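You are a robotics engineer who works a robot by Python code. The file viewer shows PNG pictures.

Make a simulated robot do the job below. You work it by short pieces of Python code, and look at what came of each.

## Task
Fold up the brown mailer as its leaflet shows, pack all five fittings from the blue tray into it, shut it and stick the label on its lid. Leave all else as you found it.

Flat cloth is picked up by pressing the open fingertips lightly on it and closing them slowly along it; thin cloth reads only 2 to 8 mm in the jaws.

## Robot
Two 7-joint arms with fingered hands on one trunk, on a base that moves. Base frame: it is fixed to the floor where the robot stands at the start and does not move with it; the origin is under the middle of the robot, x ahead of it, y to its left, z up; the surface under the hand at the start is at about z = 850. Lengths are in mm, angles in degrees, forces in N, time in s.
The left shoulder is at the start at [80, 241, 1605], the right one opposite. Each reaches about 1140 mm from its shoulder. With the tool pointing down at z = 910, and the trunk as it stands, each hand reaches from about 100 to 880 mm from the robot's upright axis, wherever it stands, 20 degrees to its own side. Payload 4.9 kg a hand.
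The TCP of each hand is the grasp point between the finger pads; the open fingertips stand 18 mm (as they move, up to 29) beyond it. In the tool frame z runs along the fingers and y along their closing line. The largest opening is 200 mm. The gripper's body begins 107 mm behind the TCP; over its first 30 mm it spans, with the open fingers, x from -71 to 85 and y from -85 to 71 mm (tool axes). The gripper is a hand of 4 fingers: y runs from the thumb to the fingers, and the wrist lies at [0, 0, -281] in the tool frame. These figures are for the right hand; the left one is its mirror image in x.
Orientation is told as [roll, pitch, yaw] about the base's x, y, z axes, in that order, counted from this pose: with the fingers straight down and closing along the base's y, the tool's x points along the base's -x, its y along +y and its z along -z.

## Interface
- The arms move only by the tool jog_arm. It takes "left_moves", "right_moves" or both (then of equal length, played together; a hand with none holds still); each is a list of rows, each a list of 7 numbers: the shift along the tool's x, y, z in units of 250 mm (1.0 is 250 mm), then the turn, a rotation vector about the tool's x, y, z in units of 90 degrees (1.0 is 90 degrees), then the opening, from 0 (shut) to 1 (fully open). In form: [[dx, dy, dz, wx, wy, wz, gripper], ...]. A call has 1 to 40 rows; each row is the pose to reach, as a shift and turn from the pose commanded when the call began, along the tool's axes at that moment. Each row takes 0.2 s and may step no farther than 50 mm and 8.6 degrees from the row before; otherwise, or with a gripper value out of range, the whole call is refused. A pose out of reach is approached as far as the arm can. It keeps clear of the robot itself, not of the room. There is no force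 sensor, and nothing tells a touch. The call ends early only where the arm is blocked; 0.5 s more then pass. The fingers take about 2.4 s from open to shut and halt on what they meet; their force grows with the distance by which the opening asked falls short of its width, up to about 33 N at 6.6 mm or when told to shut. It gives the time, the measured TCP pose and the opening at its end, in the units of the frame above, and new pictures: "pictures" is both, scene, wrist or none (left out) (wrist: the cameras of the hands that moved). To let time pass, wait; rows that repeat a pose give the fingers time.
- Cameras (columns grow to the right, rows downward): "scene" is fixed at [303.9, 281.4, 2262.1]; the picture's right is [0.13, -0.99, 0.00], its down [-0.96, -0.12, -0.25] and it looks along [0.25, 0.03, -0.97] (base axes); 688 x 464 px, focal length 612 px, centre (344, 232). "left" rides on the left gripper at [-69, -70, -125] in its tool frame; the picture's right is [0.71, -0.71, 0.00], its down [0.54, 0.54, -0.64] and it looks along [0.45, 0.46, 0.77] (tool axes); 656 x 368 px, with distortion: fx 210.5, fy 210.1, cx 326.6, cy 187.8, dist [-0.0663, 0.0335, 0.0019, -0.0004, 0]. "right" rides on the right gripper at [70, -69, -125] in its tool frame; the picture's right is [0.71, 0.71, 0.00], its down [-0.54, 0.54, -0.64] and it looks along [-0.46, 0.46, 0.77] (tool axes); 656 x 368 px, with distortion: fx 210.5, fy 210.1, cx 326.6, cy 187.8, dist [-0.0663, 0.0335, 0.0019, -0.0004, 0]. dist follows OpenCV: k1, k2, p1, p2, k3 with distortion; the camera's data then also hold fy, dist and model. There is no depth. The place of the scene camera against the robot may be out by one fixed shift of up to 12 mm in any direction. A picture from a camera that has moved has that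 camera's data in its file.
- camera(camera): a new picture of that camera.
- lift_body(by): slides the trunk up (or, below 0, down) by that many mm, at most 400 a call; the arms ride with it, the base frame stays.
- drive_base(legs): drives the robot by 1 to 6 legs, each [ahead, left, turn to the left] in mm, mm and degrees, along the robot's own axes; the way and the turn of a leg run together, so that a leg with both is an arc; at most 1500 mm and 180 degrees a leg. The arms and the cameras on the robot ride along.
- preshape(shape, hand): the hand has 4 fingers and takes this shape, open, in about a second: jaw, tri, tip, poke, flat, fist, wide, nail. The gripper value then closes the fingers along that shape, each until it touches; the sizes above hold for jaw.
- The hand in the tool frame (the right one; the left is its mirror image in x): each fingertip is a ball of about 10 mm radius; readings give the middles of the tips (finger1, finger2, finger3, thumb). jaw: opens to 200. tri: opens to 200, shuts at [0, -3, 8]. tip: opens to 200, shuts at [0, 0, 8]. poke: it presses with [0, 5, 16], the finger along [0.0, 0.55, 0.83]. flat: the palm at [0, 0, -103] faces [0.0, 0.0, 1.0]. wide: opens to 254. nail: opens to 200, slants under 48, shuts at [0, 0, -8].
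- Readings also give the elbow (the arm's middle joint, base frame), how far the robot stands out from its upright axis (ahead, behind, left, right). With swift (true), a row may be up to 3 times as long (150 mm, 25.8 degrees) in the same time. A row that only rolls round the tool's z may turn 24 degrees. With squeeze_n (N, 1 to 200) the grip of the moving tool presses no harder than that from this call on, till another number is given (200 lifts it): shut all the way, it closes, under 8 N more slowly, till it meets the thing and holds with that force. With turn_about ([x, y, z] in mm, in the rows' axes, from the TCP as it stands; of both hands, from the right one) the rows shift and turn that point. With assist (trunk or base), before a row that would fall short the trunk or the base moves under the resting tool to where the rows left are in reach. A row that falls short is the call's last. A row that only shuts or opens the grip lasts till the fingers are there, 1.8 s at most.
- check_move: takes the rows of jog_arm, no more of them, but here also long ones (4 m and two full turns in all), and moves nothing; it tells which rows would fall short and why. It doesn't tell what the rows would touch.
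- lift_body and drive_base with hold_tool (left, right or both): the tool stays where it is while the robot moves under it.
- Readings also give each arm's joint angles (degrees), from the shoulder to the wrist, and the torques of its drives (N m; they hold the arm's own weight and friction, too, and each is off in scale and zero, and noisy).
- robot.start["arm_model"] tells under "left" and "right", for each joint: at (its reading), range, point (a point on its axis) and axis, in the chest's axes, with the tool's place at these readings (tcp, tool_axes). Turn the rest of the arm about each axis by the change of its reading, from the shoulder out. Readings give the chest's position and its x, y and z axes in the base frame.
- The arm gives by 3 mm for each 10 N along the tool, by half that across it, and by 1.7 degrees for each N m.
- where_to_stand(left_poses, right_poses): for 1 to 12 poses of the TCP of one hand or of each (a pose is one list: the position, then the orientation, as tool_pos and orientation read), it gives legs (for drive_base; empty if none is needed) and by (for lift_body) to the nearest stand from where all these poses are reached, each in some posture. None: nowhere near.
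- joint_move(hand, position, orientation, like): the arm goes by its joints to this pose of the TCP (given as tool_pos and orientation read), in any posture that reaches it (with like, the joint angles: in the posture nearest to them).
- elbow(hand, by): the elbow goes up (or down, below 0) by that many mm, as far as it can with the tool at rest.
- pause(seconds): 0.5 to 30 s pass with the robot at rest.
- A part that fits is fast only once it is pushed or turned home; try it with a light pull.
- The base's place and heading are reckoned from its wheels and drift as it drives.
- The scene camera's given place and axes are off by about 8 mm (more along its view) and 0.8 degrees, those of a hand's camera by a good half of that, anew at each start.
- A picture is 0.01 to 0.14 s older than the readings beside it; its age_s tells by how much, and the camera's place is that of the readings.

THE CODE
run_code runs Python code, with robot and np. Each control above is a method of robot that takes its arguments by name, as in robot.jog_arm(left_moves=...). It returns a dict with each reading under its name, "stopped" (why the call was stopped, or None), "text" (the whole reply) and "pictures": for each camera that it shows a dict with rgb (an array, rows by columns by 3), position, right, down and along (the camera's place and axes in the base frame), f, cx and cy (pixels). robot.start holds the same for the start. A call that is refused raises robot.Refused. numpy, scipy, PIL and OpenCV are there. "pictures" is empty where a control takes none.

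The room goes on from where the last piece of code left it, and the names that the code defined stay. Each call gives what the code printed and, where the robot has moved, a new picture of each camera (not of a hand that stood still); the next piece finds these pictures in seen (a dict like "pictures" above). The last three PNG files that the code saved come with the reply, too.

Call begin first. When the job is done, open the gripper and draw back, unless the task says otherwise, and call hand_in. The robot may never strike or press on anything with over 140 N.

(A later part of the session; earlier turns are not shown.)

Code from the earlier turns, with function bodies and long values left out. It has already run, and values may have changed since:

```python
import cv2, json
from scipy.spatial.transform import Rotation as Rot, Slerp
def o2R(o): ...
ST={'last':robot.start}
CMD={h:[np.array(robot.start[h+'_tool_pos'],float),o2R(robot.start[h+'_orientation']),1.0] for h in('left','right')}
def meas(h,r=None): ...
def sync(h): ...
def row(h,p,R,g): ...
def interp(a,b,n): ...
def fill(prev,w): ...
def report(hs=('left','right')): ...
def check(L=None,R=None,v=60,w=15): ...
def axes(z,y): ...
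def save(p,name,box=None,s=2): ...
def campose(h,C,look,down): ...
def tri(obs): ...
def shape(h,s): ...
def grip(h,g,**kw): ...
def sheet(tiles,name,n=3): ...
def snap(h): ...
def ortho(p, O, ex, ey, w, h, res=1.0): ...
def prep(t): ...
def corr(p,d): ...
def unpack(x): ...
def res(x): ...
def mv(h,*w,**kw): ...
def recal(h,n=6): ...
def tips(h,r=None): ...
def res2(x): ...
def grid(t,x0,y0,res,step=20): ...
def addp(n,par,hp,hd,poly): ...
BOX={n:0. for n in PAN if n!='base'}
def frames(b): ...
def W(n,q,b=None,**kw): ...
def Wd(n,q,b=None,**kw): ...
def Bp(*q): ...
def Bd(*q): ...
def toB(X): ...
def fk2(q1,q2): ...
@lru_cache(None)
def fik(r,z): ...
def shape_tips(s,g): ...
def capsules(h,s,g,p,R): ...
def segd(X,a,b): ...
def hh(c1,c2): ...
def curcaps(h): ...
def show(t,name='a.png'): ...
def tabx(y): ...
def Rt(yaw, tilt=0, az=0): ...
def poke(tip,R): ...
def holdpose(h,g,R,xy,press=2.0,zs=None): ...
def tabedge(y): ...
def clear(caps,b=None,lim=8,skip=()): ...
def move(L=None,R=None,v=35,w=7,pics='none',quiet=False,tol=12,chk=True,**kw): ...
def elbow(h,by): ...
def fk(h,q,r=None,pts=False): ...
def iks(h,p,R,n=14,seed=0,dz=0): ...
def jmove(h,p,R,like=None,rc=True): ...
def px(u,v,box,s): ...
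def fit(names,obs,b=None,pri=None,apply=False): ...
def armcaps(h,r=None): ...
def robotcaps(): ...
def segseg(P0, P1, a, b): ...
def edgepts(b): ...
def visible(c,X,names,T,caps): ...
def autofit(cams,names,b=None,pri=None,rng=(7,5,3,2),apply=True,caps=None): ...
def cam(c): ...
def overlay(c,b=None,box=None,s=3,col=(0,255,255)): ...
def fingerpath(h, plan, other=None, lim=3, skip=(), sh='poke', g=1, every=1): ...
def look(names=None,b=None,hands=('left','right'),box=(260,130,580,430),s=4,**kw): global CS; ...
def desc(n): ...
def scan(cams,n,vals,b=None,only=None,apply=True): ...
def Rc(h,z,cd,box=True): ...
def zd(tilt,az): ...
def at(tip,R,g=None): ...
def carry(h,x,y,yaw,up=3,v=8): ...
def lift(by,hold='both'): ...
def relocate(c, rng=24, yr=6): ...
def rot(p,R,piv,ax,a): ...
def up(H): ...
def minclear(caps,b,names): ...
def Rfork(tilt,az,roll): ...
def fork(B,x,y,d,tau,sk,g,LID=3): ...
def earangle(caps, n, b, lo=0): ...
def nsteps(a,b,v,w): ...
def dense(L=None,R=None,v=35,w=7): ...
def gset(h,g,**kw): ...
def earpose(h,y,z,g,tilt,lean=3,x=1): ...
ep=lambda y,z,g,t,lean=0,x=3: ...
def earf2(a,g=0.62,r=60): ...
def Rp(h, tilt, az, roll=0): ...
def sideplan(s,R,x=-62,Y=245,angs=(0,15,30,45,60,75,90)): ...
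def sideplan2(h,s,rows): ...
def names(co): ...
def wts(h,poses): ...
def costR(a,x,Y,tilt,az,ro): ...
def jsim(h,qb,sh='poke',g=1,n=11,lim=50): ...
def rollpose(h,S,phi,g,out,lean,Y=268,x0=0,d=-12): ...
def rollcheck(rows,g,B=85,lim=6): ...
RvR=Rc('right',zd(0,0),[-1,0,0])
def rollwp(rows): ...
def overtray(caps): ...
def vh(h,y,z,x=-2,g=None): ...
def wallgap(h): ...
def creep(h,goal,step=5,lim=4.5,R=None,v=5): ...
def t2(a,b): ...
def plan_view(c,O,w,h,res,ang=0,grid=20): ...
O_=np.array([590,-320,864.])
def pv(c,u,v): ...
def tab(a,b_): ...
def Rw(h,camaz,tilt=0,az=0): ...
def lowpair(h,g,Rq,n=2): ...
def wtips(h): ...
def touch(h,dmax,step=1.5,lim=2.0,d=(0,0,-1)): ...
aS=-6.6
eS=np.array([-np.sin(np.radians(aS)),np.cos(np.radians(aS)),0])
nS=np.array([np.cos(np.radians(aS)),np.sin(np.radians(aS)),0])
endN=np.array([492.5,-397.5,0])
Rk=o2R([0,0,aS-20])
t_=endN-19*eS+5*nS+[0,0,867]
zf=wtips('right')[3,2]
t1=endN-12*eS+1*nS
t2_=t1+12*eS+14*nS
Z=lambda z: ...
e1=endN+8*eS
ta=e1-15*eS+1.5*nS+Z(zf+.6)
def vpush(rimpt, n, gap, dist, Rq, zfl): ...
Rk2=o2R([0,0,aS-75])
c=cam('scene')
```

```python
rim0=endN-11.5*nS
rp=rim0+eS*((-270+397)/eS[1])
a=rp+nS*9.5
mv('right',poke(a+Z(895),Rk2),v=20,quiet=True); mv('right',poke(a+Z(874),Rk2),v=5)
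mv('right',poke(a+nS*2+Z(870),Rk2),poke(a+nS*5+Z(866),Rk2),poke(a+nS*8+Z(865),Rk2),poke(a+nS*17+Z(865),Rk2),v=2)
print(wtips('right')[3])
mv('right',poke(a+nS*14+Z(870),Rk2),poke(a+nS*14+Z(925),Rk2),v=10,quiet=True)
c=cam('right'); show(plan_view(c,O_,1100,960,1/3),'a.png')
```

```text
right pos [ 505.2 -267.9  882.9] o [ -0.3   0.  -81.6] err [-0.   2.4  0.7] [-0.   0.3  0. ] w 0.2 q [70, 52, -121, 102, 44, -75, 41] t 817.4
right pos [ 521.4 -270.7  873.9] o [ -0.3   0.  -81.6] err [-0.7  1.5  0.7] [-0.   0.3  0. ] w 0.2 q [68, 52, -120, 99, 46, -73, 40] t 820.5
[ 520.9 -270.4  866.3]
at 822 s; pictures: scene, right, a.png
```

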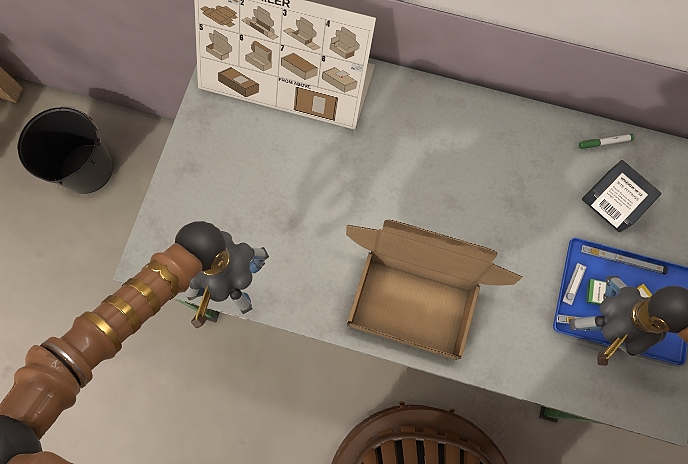

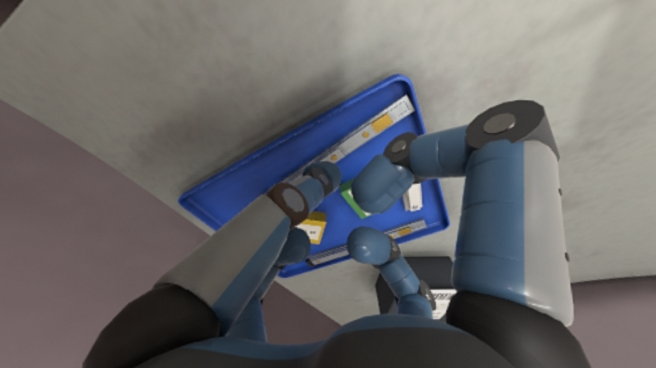

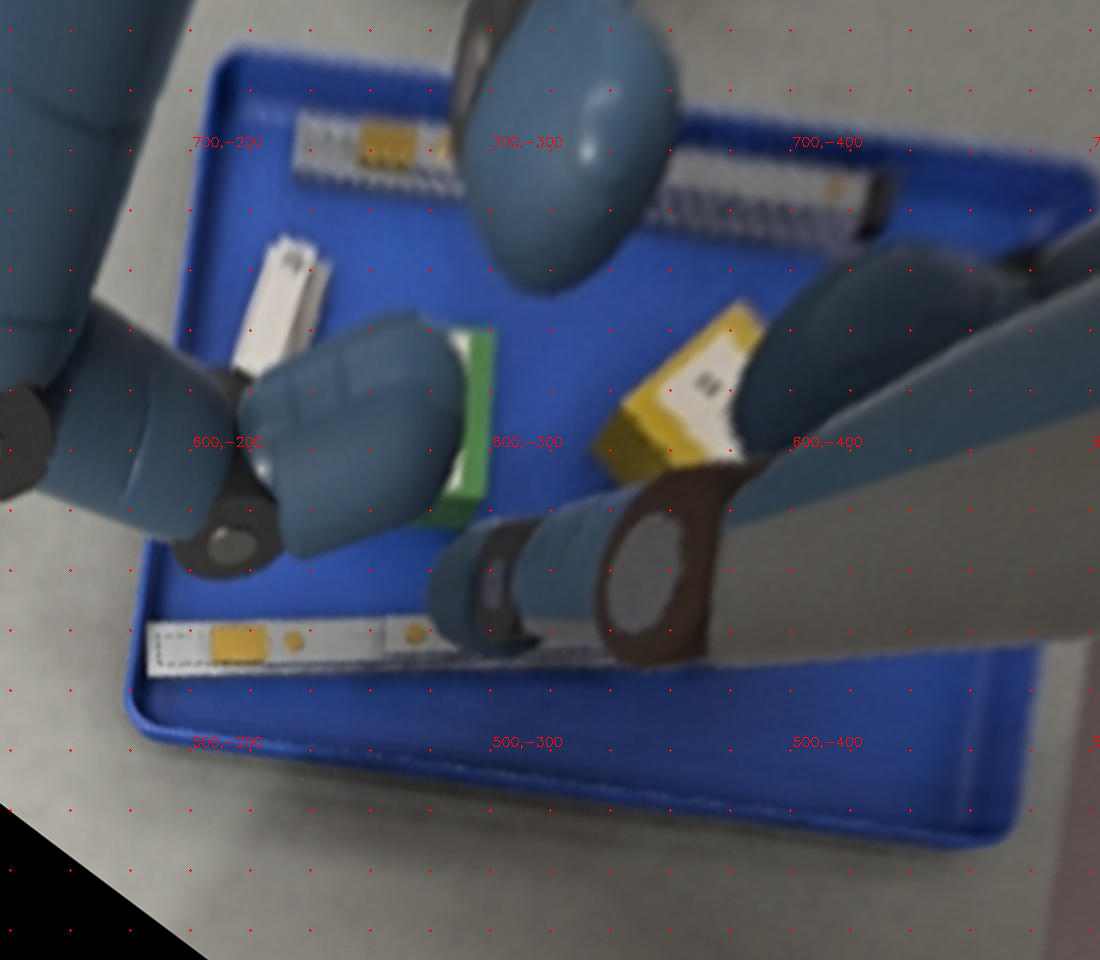

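```python
mv('right',([590,-320,960],RvR),v=25)
shape('right','jaw'); gset('right',0.85); gset('right',0.85)
aF=-7.4; eF=np.array([-np.sin(np.radians(aF)),np.cos(np.radians(aF)),0]); nF=np.array([np.cos(np.radians(aF)),np.sin(np.radians(aF)),0])
cF=np.array([700.3,-325.5,0])-30*eF
Rd=Rw('right',180+aF,8,180+aF)
pd=cF+nF*13+Z(874)-lowpair('right',0.85,Rd)
mv('right',(pd+Z(40),Rd),(pd+Z(14),),v=15); print(wtips('right'))
c=cam('right'); show(plan_view(c,O_,1100,960,1/3),'a.png'); show(plan_view(cam('scene'),O_,1100,960,1/3),'b.png')
```

```text
right pos [ 590.1 -319.5  960.3] o [ -0.3  -0.2 -52.6] err [0.1 0.5 0.3] [-0.3  0.1 -0.3] w 0.2 q [63, 64, -114, 99, 59, -73, 9] t 823.8
right tips [[94, 0, 7], [-1, 94, 8], [-94, 0, 7], [1, -94, 8]]
right tips [[95, 0, 8], [0, 96, 8], [-94, 0, 7], [1, -94, 8]]
right pos [ 644.5 -348.7  904. ] o [ -5.5   5.7 -52.8] err [ 0.  -0.2 -1.3] [ 0.1 -0.1 -0.1] w 167.2 q [52, 61, -109, 75, 70, -72, -7] t 828.6
[[ 586.5 -273.6  905.9]
 [ 718.6 -290.1  887.3]
 [ 700.1 -423.1  888. ]
 [ 569.2 -405.2  905. ]]
at 829 s; pictures: scene, right, a.png, b.png
```

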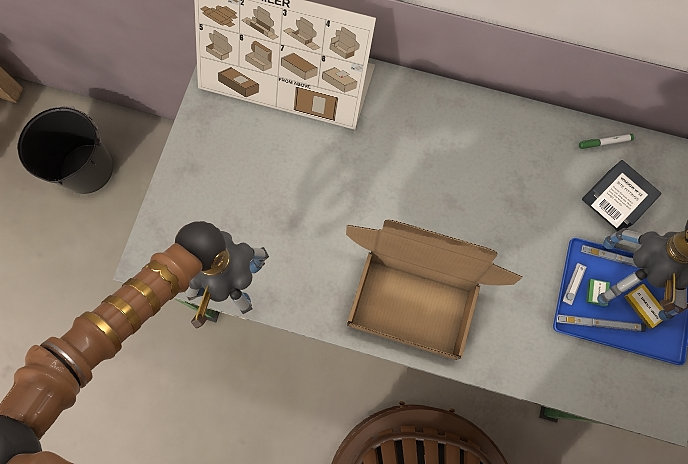

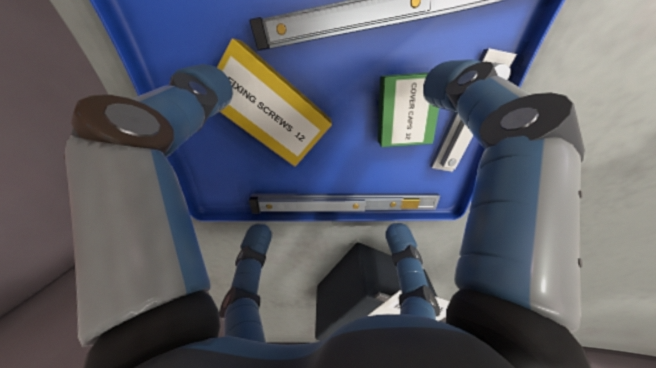

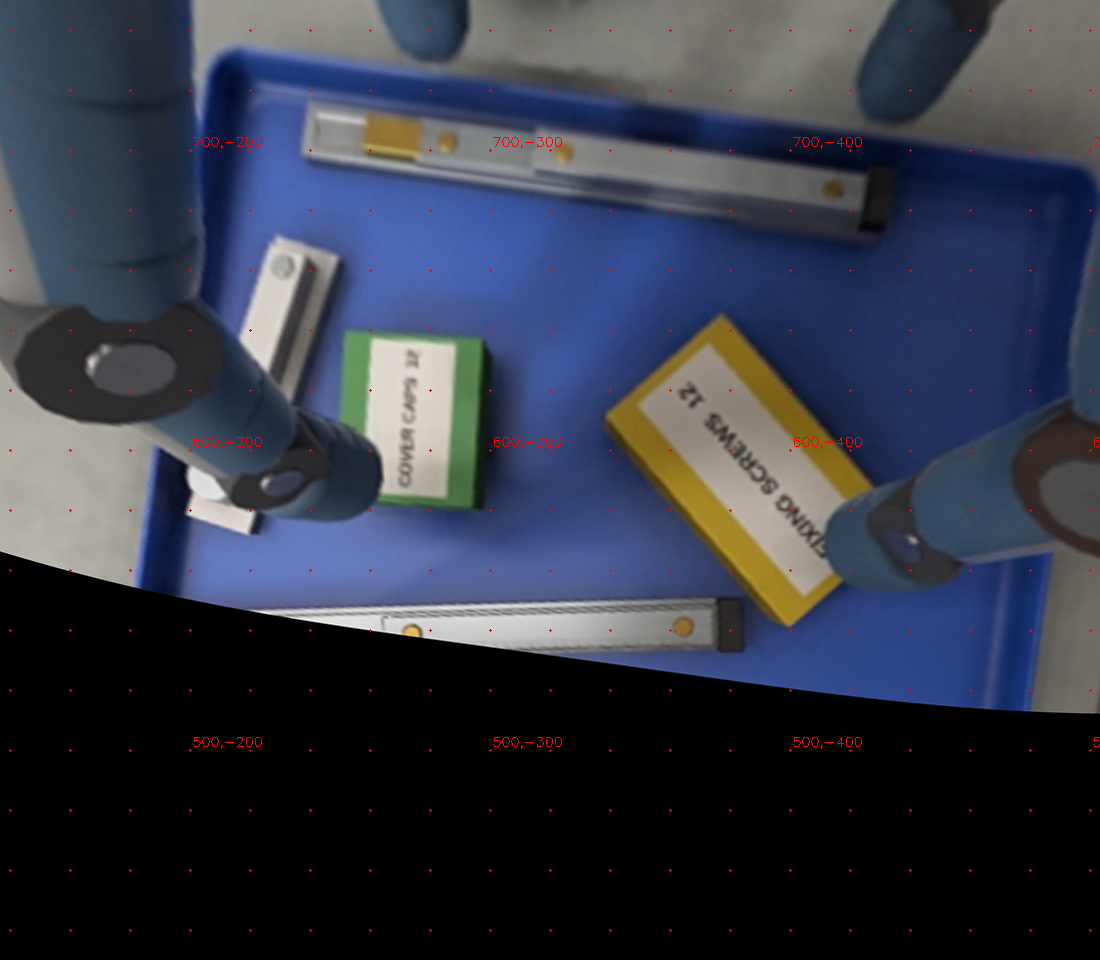

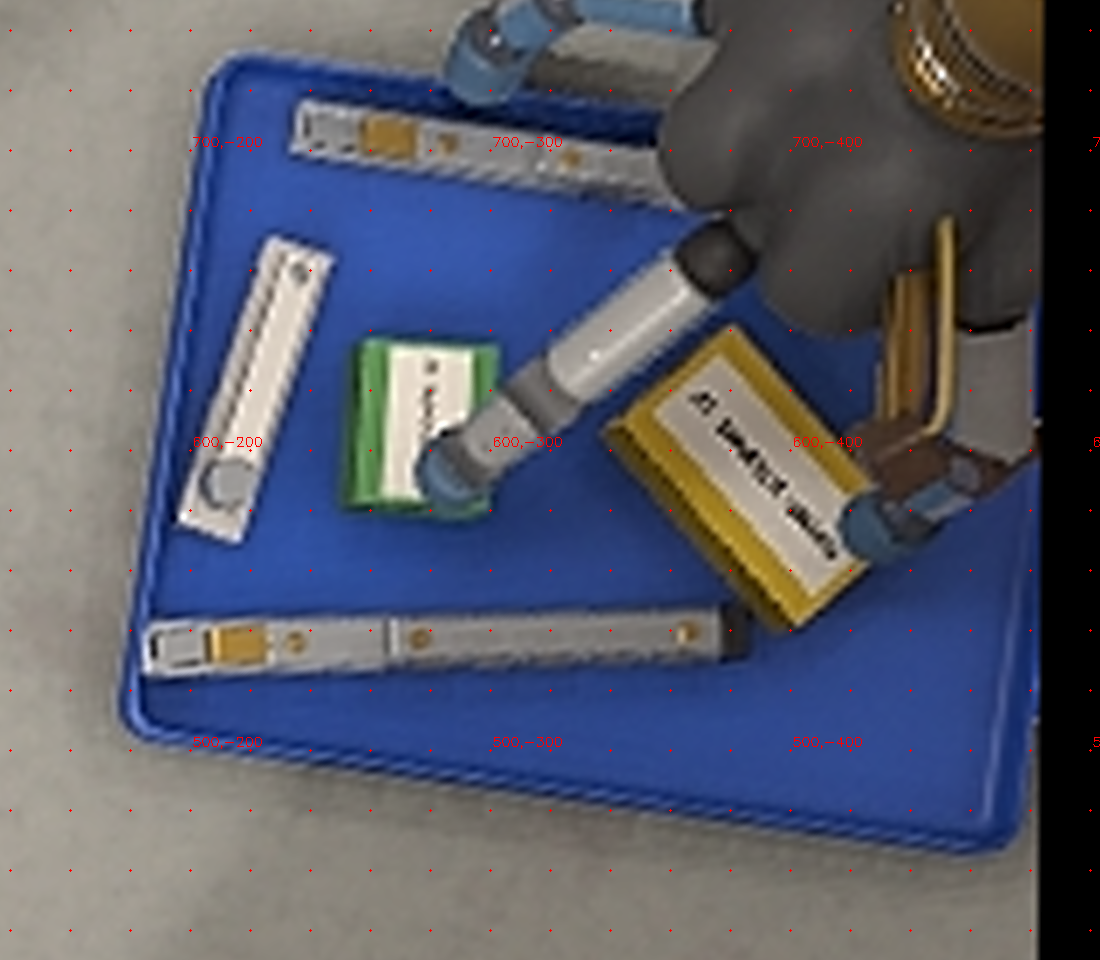

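```python
mv('right',(pd+Z(4),),v=5)
touch('right',8,lim=1.9); print(wtips('right'))
p_=CMD['right'][0].copy(); zt=p_[2]-pd[2]+874; print(zt)
mv('right',(p_-3*nF+Z(-1),),(p_-8*nF+Z(869-zt),),(p_-13*nF+Z(867.5-zt),),(p_-17*nF+Z(867.5-zt),),v=2); print(wtips('right'))
c=cam('right'); show(plan_view(c,O_,1100,960,1/3),'a.png')
```

```text
right pos [ 646.9 -347.3  895.5] o [ -5.7   5.7 -52.8] err [2.4 1.2 0.2] [ 0.   0.1 -0.1] w 167.2 q [52, 61, -109, 73, 70, -72, -7] t 829.5
touch [0.8, 1.6, 2.7] at [ 644.6 -348.   893.5]
[[ 586.6 -272.9  894.5]
 [ 718.8 -289.5  876.9]
 [ 700.9 -423.3  877.3]
 [ 569.3 -405.6  894.2]]
873.5
right pos [ 629.9 -347.5  889.1] o [ -5.2   4.  -52.3] err [ 2.3 -1.2  4.3] [-1.  -1.4  0.3] w 168.5 q [54, 61, -112, 77, 67, -70, -4] t 833.6
[[ 571.2 -272.9  888.2]
 [ 701.9 -288.8  872.3]
 [ 687.  -422.6  874.9]
 [ 555.1 -405.7  889.5]]
at 834 s; pictures: scene, right, a.png
```

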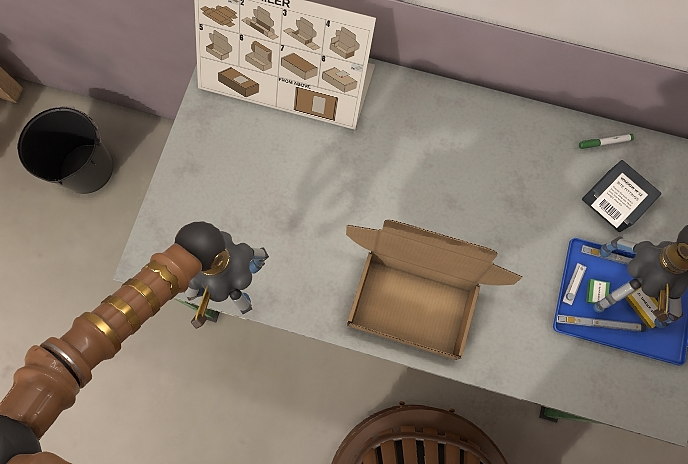

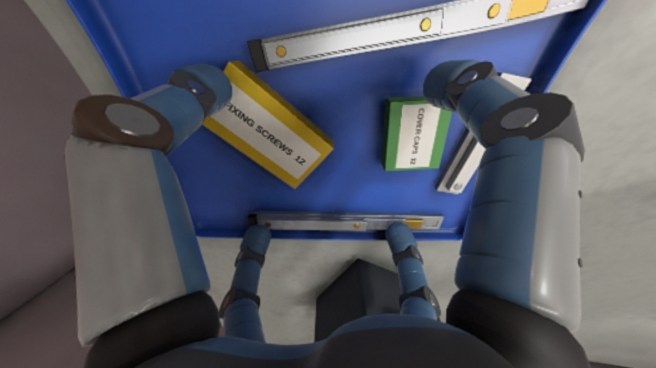

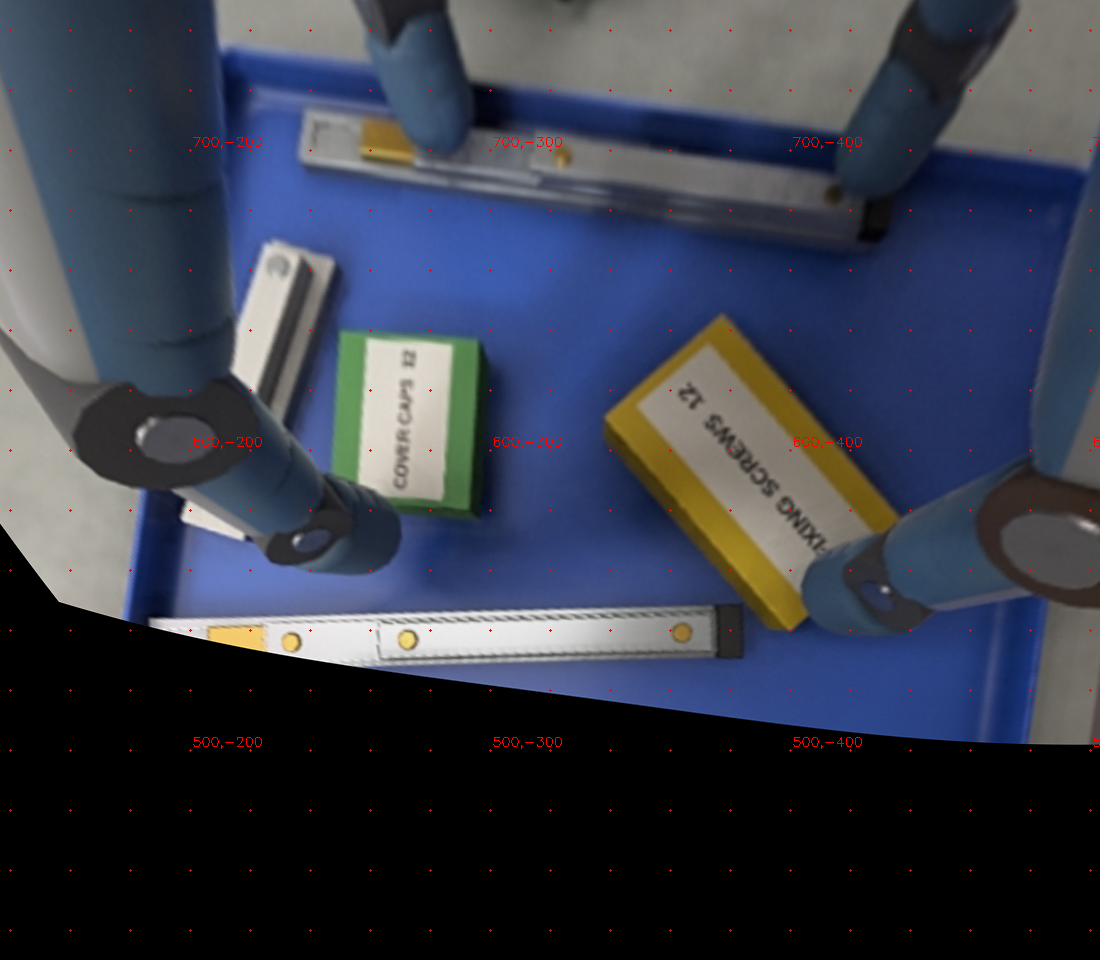

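```python
mv('right',(CMD['right'][0]+Z(45),),v=12)
gset('right',0.25); gset('right',0.25)
Rg=Rw('right',181.3); cG=np.array([538,-291,0.])
mv('right',at(cG+Z(905),Rg),at(cG+Z(880),Rg),v=15); print(wtips('right'))
c=cam('right'); show(plan_view(c,O_,1100,960,1/3),'a.png')
```

```text
right pos [ 627.4 -345.8  931.2] o [ -5.7   5.6 -52.8] err [-0.2  0.5  1.4] [-0.1 -0.  -0.1] w 168.4 q [56, 63, -110, 82, 70, -74, -4] t 834.8
right tips [[30, 0, 7], [0, 30, 7], [-30, 0, 6], [0, -34, 7]]
right tips [[34, -1, 8], [0, 34, 8], [-35, 0, 8], [0, -35, 8]]
right pos [ 538.2 -292.2  887.1] o [ -0.3  -0.1 -43.6] err [ 0.2 -1.2 -0.9] [-0.3  0.1  0.1] w 49.4 q [64, 60, -122, 99, 52, -68, 5] t 840.6
[[ 512.9 -269.2  878.7]
 [ 561.4 -267.7  879.1]
 [ 563.4 -316.5  879.3]
 [ 513.5 -317.5  879.6]]
at 841 s; pictures: scene, right, a.png
```

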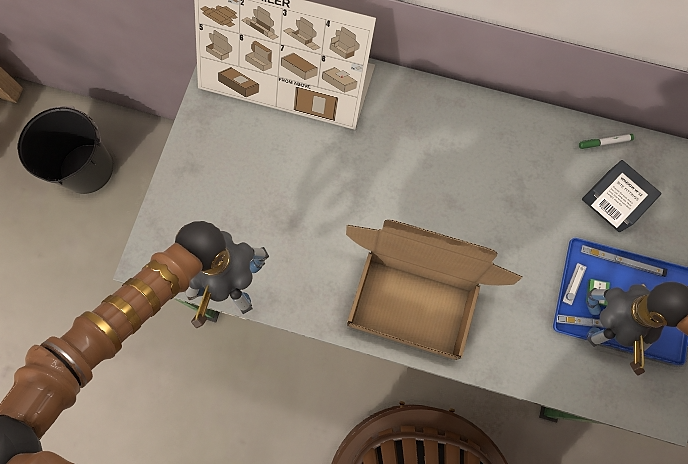

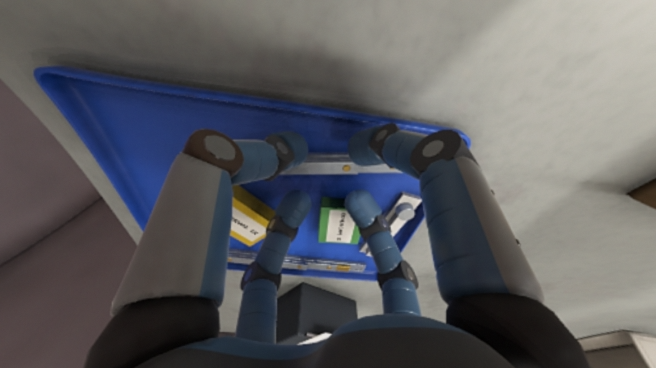

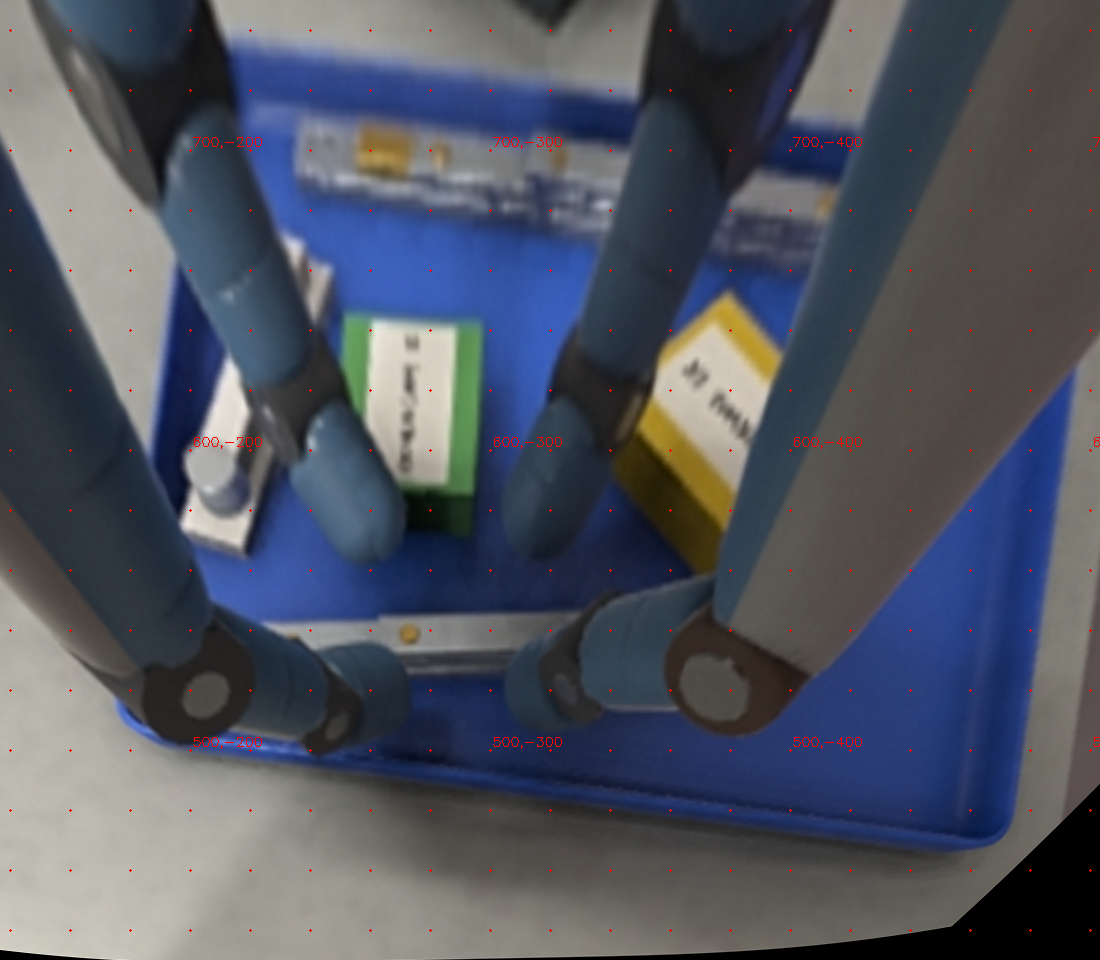

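```python
mv('right',at(cG+Z(870),Rg),v=5)
touch('right',9,step=1.2,lim=1.7); print(wtips('right'))
mv('right',(CMD['right'][0]+Z(1.2),),quiet=True)
gset('right',0,squeeze_n=12); print(wtips('right'),ST['last']['right_gripper_width'])
c1=cam('right')
mv('right',(CMD['right'][0]+Z(8),),v=3); print(wtips('right'))
c2=cam('right'); show(np.vstack([cv2.resize(c['rgb'][60:260,130:530],None,fx=3,fy=3,interpolation=cv2.INTER_CUBIC) for c in (c1,c2)]),'a.png')
```

```text
right pos [ 538.3 -291.6  878.2] o [ -0.3  -0.1 -43.6] err [ 0.3 -0.6  0.2] [-0.3  0.1  0.1] w 49.4 q [64, 59, -122, 97, 52, -67, 5] t 841.3
touch [-0.1, -0.7, 1.1, 1.4, 1.2, 2.1] at [ 539.1 -290.5  872.9]
[[ 513.6 -266.3  865.7]
 [ 562.3 -266.   865. ]
 [ 563.5 -314.5  864.9]
 [ 515.4 -315.   864.8]]
right tips [[19, -2, 7], [-2, 18, 7], [-19, 1, 7], [1, -19, 7]]
[[ 524.5 -279.1  866.4]
 [ 553.2 -279.4  865.8]
 [ 553.7 -302.8  866.1]
 [ 525.5 -304.   865.9]] 23.1
right pos [ 537.4 -290.3  880.4] o [ -0.3  -0.1 -43.6] err [-0.6  0.7  0.4] [-0.3  0.1  0.1] w 18.4 q [63, 60, -123, 98, 52, -67, 5] t 848.3
[[ 522.5 -285.2  874.6]
 [ 551.7 -281.8  873.4]
 [ 553.4 -298.9  873. ]
 [ 526.2 -302.3  874.7]]
at 848 s; pictures: scene, right, a.png
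```

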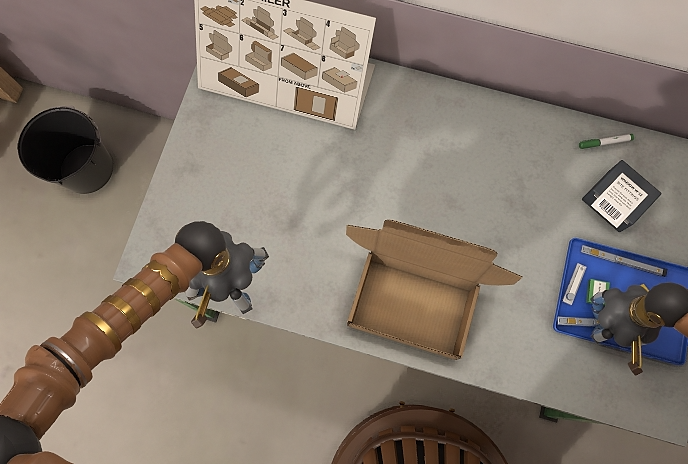

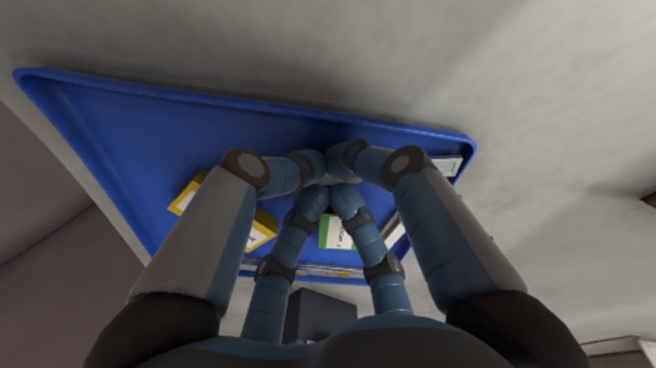

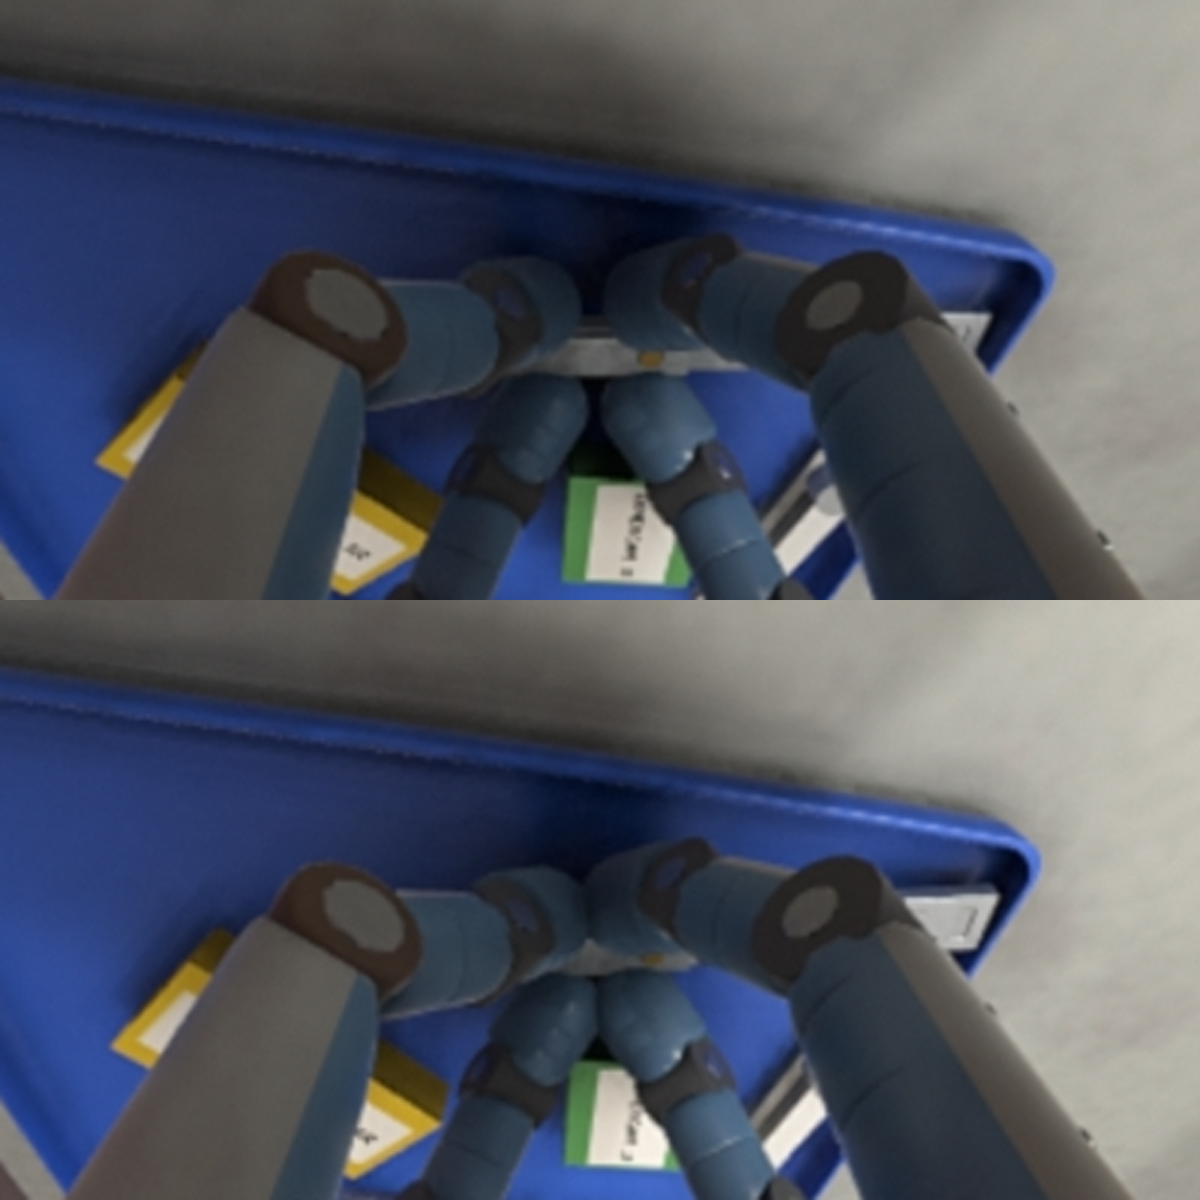

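```python
mv('right',(CMD['right'][0]+Z(18)-4*np.array([0,1,0]),),v=4); ST['last']=robot.pause(seconds=1.5); print(wtips('right'))
c3=cam('right'); cs=cam('scene')
show(np.vstack([cv2.resize(c['rgb'][60:260,130:530],None,fx=3,fy=3,interpolation=cv2.INTER_CUBIC) for c in (c2,c3)]),'a.png'); save(cs,'b.png',(540,250,688,380),6); save(cam('left'),'c.png',(0,0,328,260),3)
```

```text
right pos [ 538.7 -295.5  897.8] o [ -0.3  -0.1 -43.6] err [ 0.7 -0.5 -0.2] [-0.3  0.1  0.1] w 18.5 q [64, 61, -122, 100, 53, -68, 5] t 849.8
[[ 524.  -290.2  892.3]
 [ 553.2 -286.8  891.1]
 [ 554.9 -303.9  890.7]
 [ 527.7 -307.3  892.4]]
at 851 s; pictures: scene, right, a.png, b.png, c.png
```

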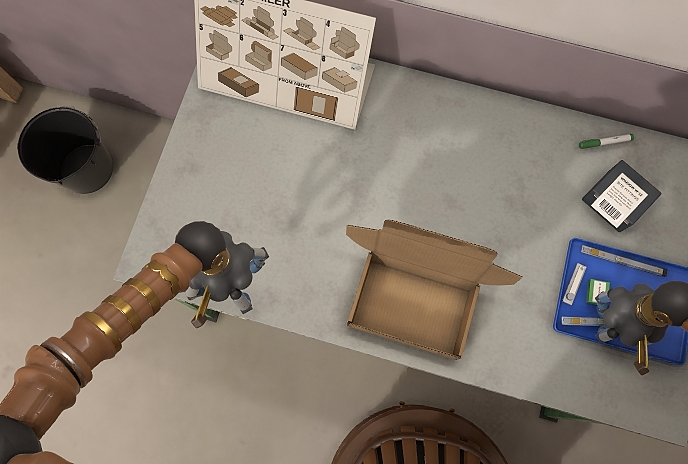

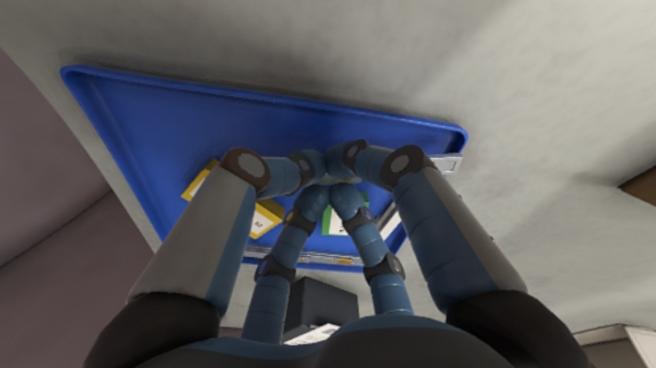

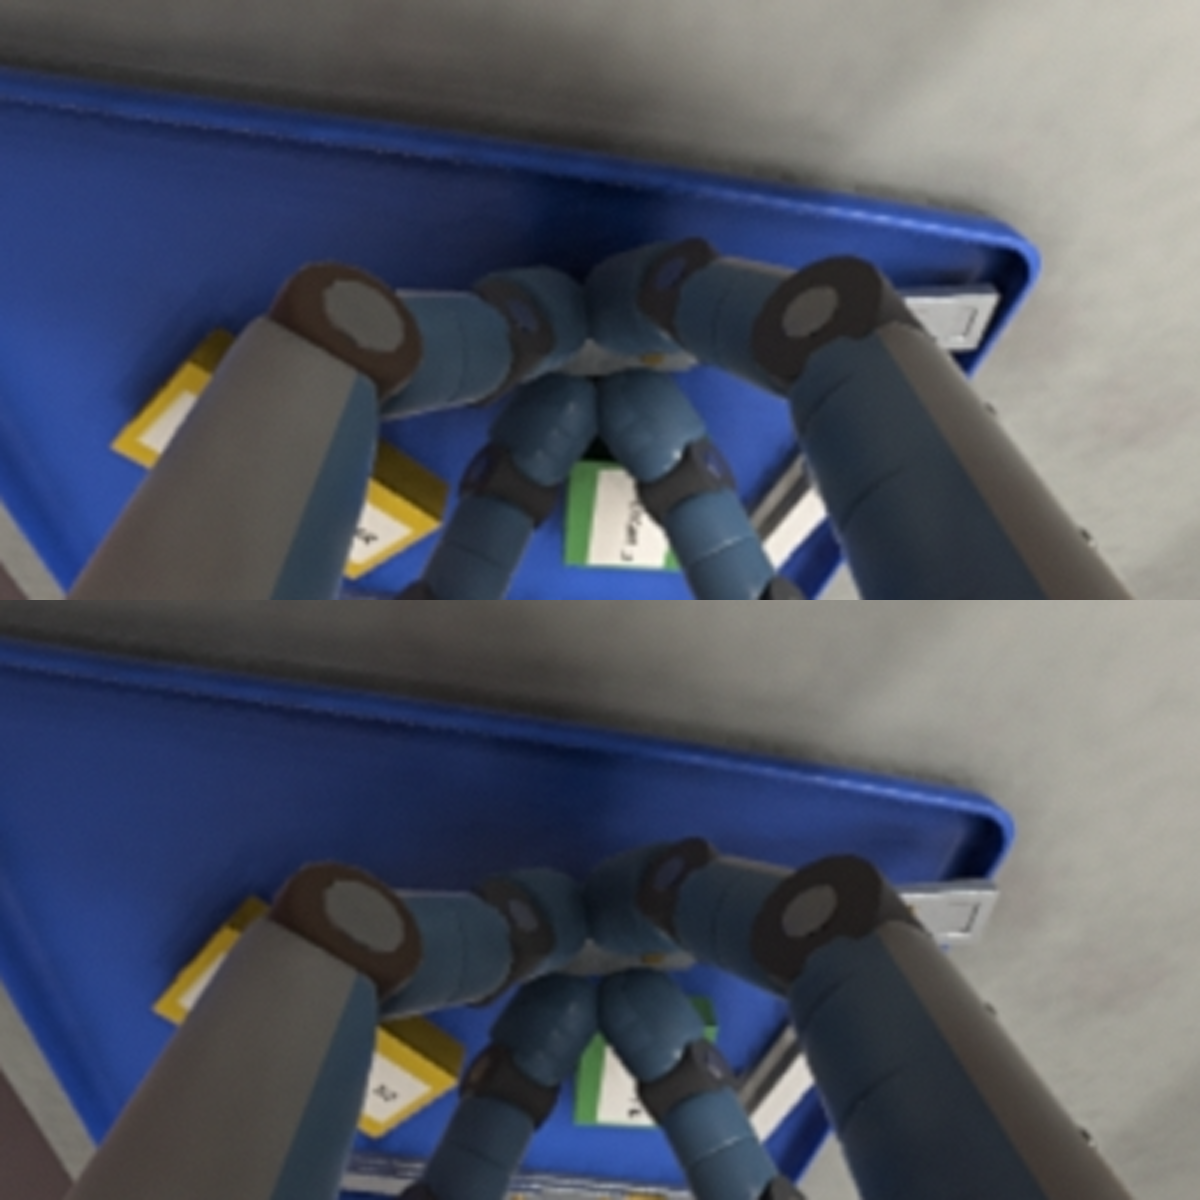

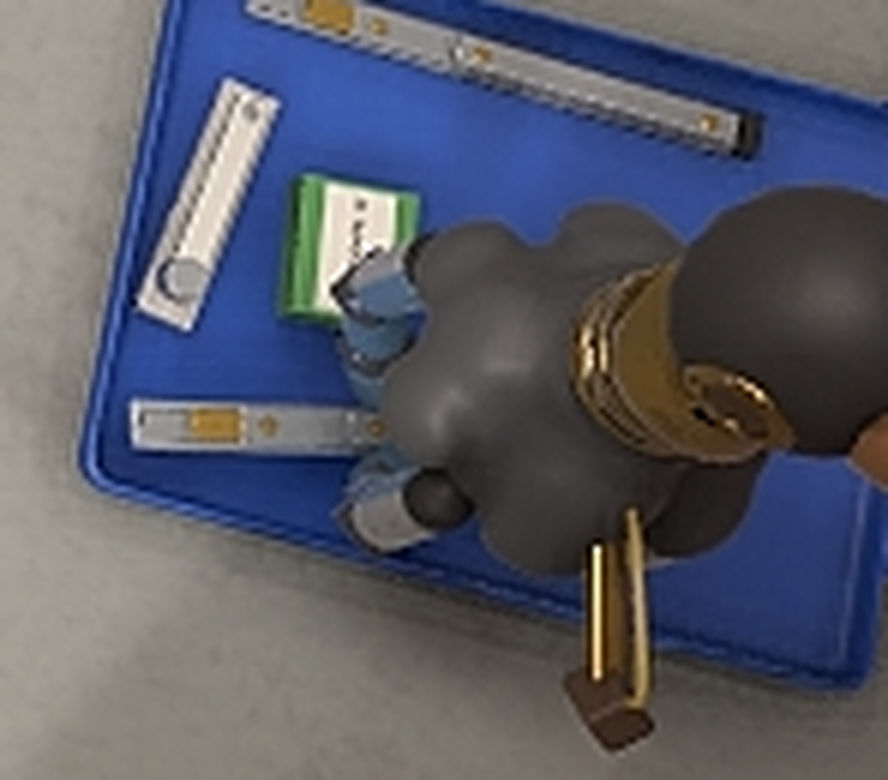

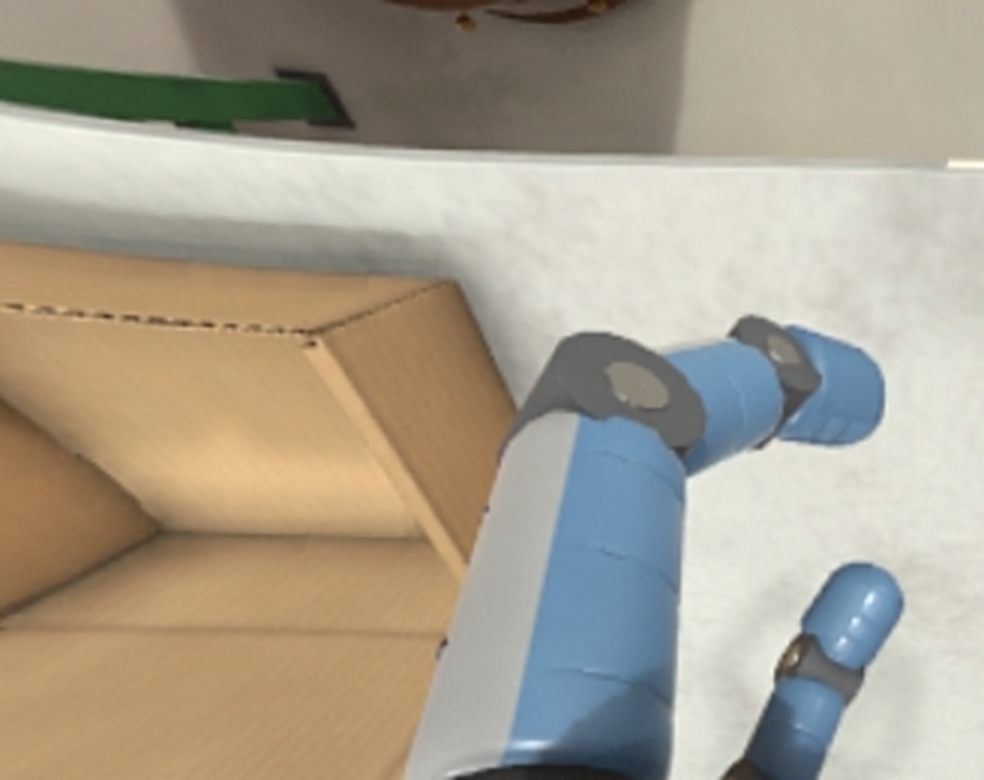

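```python
S6=lambda u,v:(cs,540+u/6-.42,250+v/6-.42); W3=lambda u,v:(c3,130+u/3-.33,60+(v-600)/3-.33)
Xa=tri([S6(133,448),W3(996,884)]); Xb=tri([S6(131,400),W3(973,938)]); Xr=tri([S6(377,427),W3(652,959)])
print(Xa,Xb,Xr)
E_=(Xa[0]+Xb[0])/2; d_=Xr[0]-Z(5)-E_; d_/=np.linalg.norm(d_); print('dir',d_,'far end',E_+200*d_,'centre',E_+100*d_)
b=look(['x','y','yaw','B'],{},hands=('left',),box=(260,130,600,430),s=3)
```

```text
(array([ 518.04420082, -190.32022413,  884.26137656]), [0.3, 0.3]) (array([ 535.95267363, -188.91584978,  883.377094  ]), [0.0, 0.0]) (array([ 536.94955974, -278.04306707,  893.23485102]), [0.4, 0.4])
dir [ 0.11169403 -0.99250594  0.04956204] far end [ 549.33724383 -388.11922558  893.73164324] centre [ 538.16784053 -288.86863127  888.77543926]
{'x': '512.4±0.3', 'y': '152.4±0.3', 'yaw': '-9.3±0.1', 'B': '85.3±0.1'} n [447, 173] med 0.69
at 851 s; pictures: a.png, b.png
```

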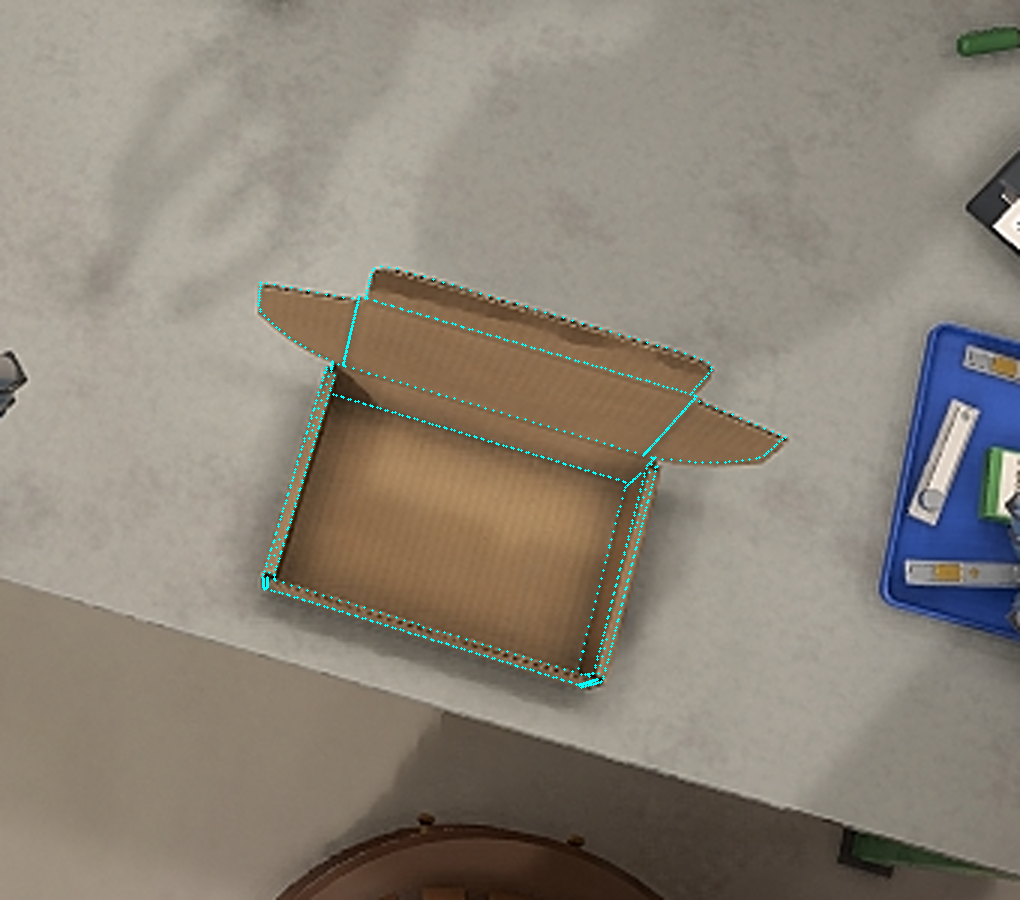

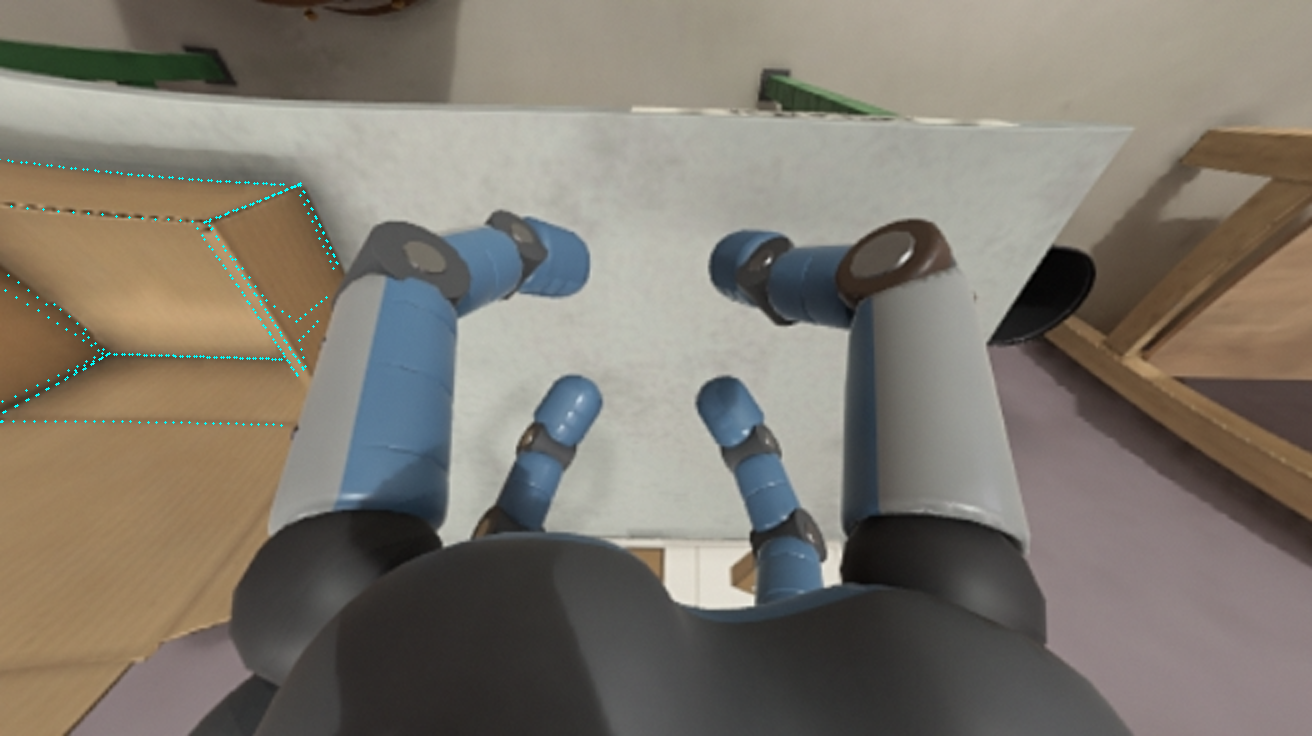

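```python
HOLD={}
def grab(name,centre,heading,bottom):
    p_,R_=CMD['right'][:2]; HOLD.update(name=name,c=np.array(centre,float),hd=heading,bot=bottom,p=p_.copy(),R=R_.copy())
def placepose(xy,hd,zb):
    # hand pose that puts the held thing's centre at box xy, heading hd (box frame), bottom at world zb
    Rz=Rot.from_euler('z',BOX['yaw']+hd-HOLD['hd'],degrees=True).as_matrix(); q=Bp(xy[0],xy[1],0); q[2]=HOLD['c'][2]+zb-HOLD['bot']
    return q+Rz@(HOLD['p']-HOLD['c']),Rz@HOLD['R']
grab('stay1',[538,-288.7,887],6.2,881)
P1=placepose((0,-300),0,955); P2=placepose((8,0),0,955); P3=placepose((8,0),0,875); P4=placepose((8,0),0,853)
for P_ in (P2,P3,P4): print(clear(capsules('right','jaw',0.25,*P_),BOX,8))
mv('right',(CMD['right'][0]+Z(60),),P1,P2,v=14,w=3)
c=cam('right'); save(c,'a.png',(60,0,600,300),2); save(cam('scene'),'b.png',(320,200,540,400),5)
```

```text
{}
{}
{'f1tip/base': -0.5, 'f2tip/base': -0.4, 'f3tip/base': -0.5, 'thtip/base': -0.3, 'f1tip/table': 2.0, 'f2tip/table': 2.0, 'f3tip/table': 2.0, 'thtip/table': 2.0}
right pos [518.6 144.6 973.8] o [  0.1  -0.1 -59. ] err [-0.1 -0.4  1.8] [-0.  -0.1  0.2] w 18.5 q [10, 47, -91, 89, 47, -89, 49] t 859.6
at 860 s; pictures: scene, right, a.png, b.png
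```

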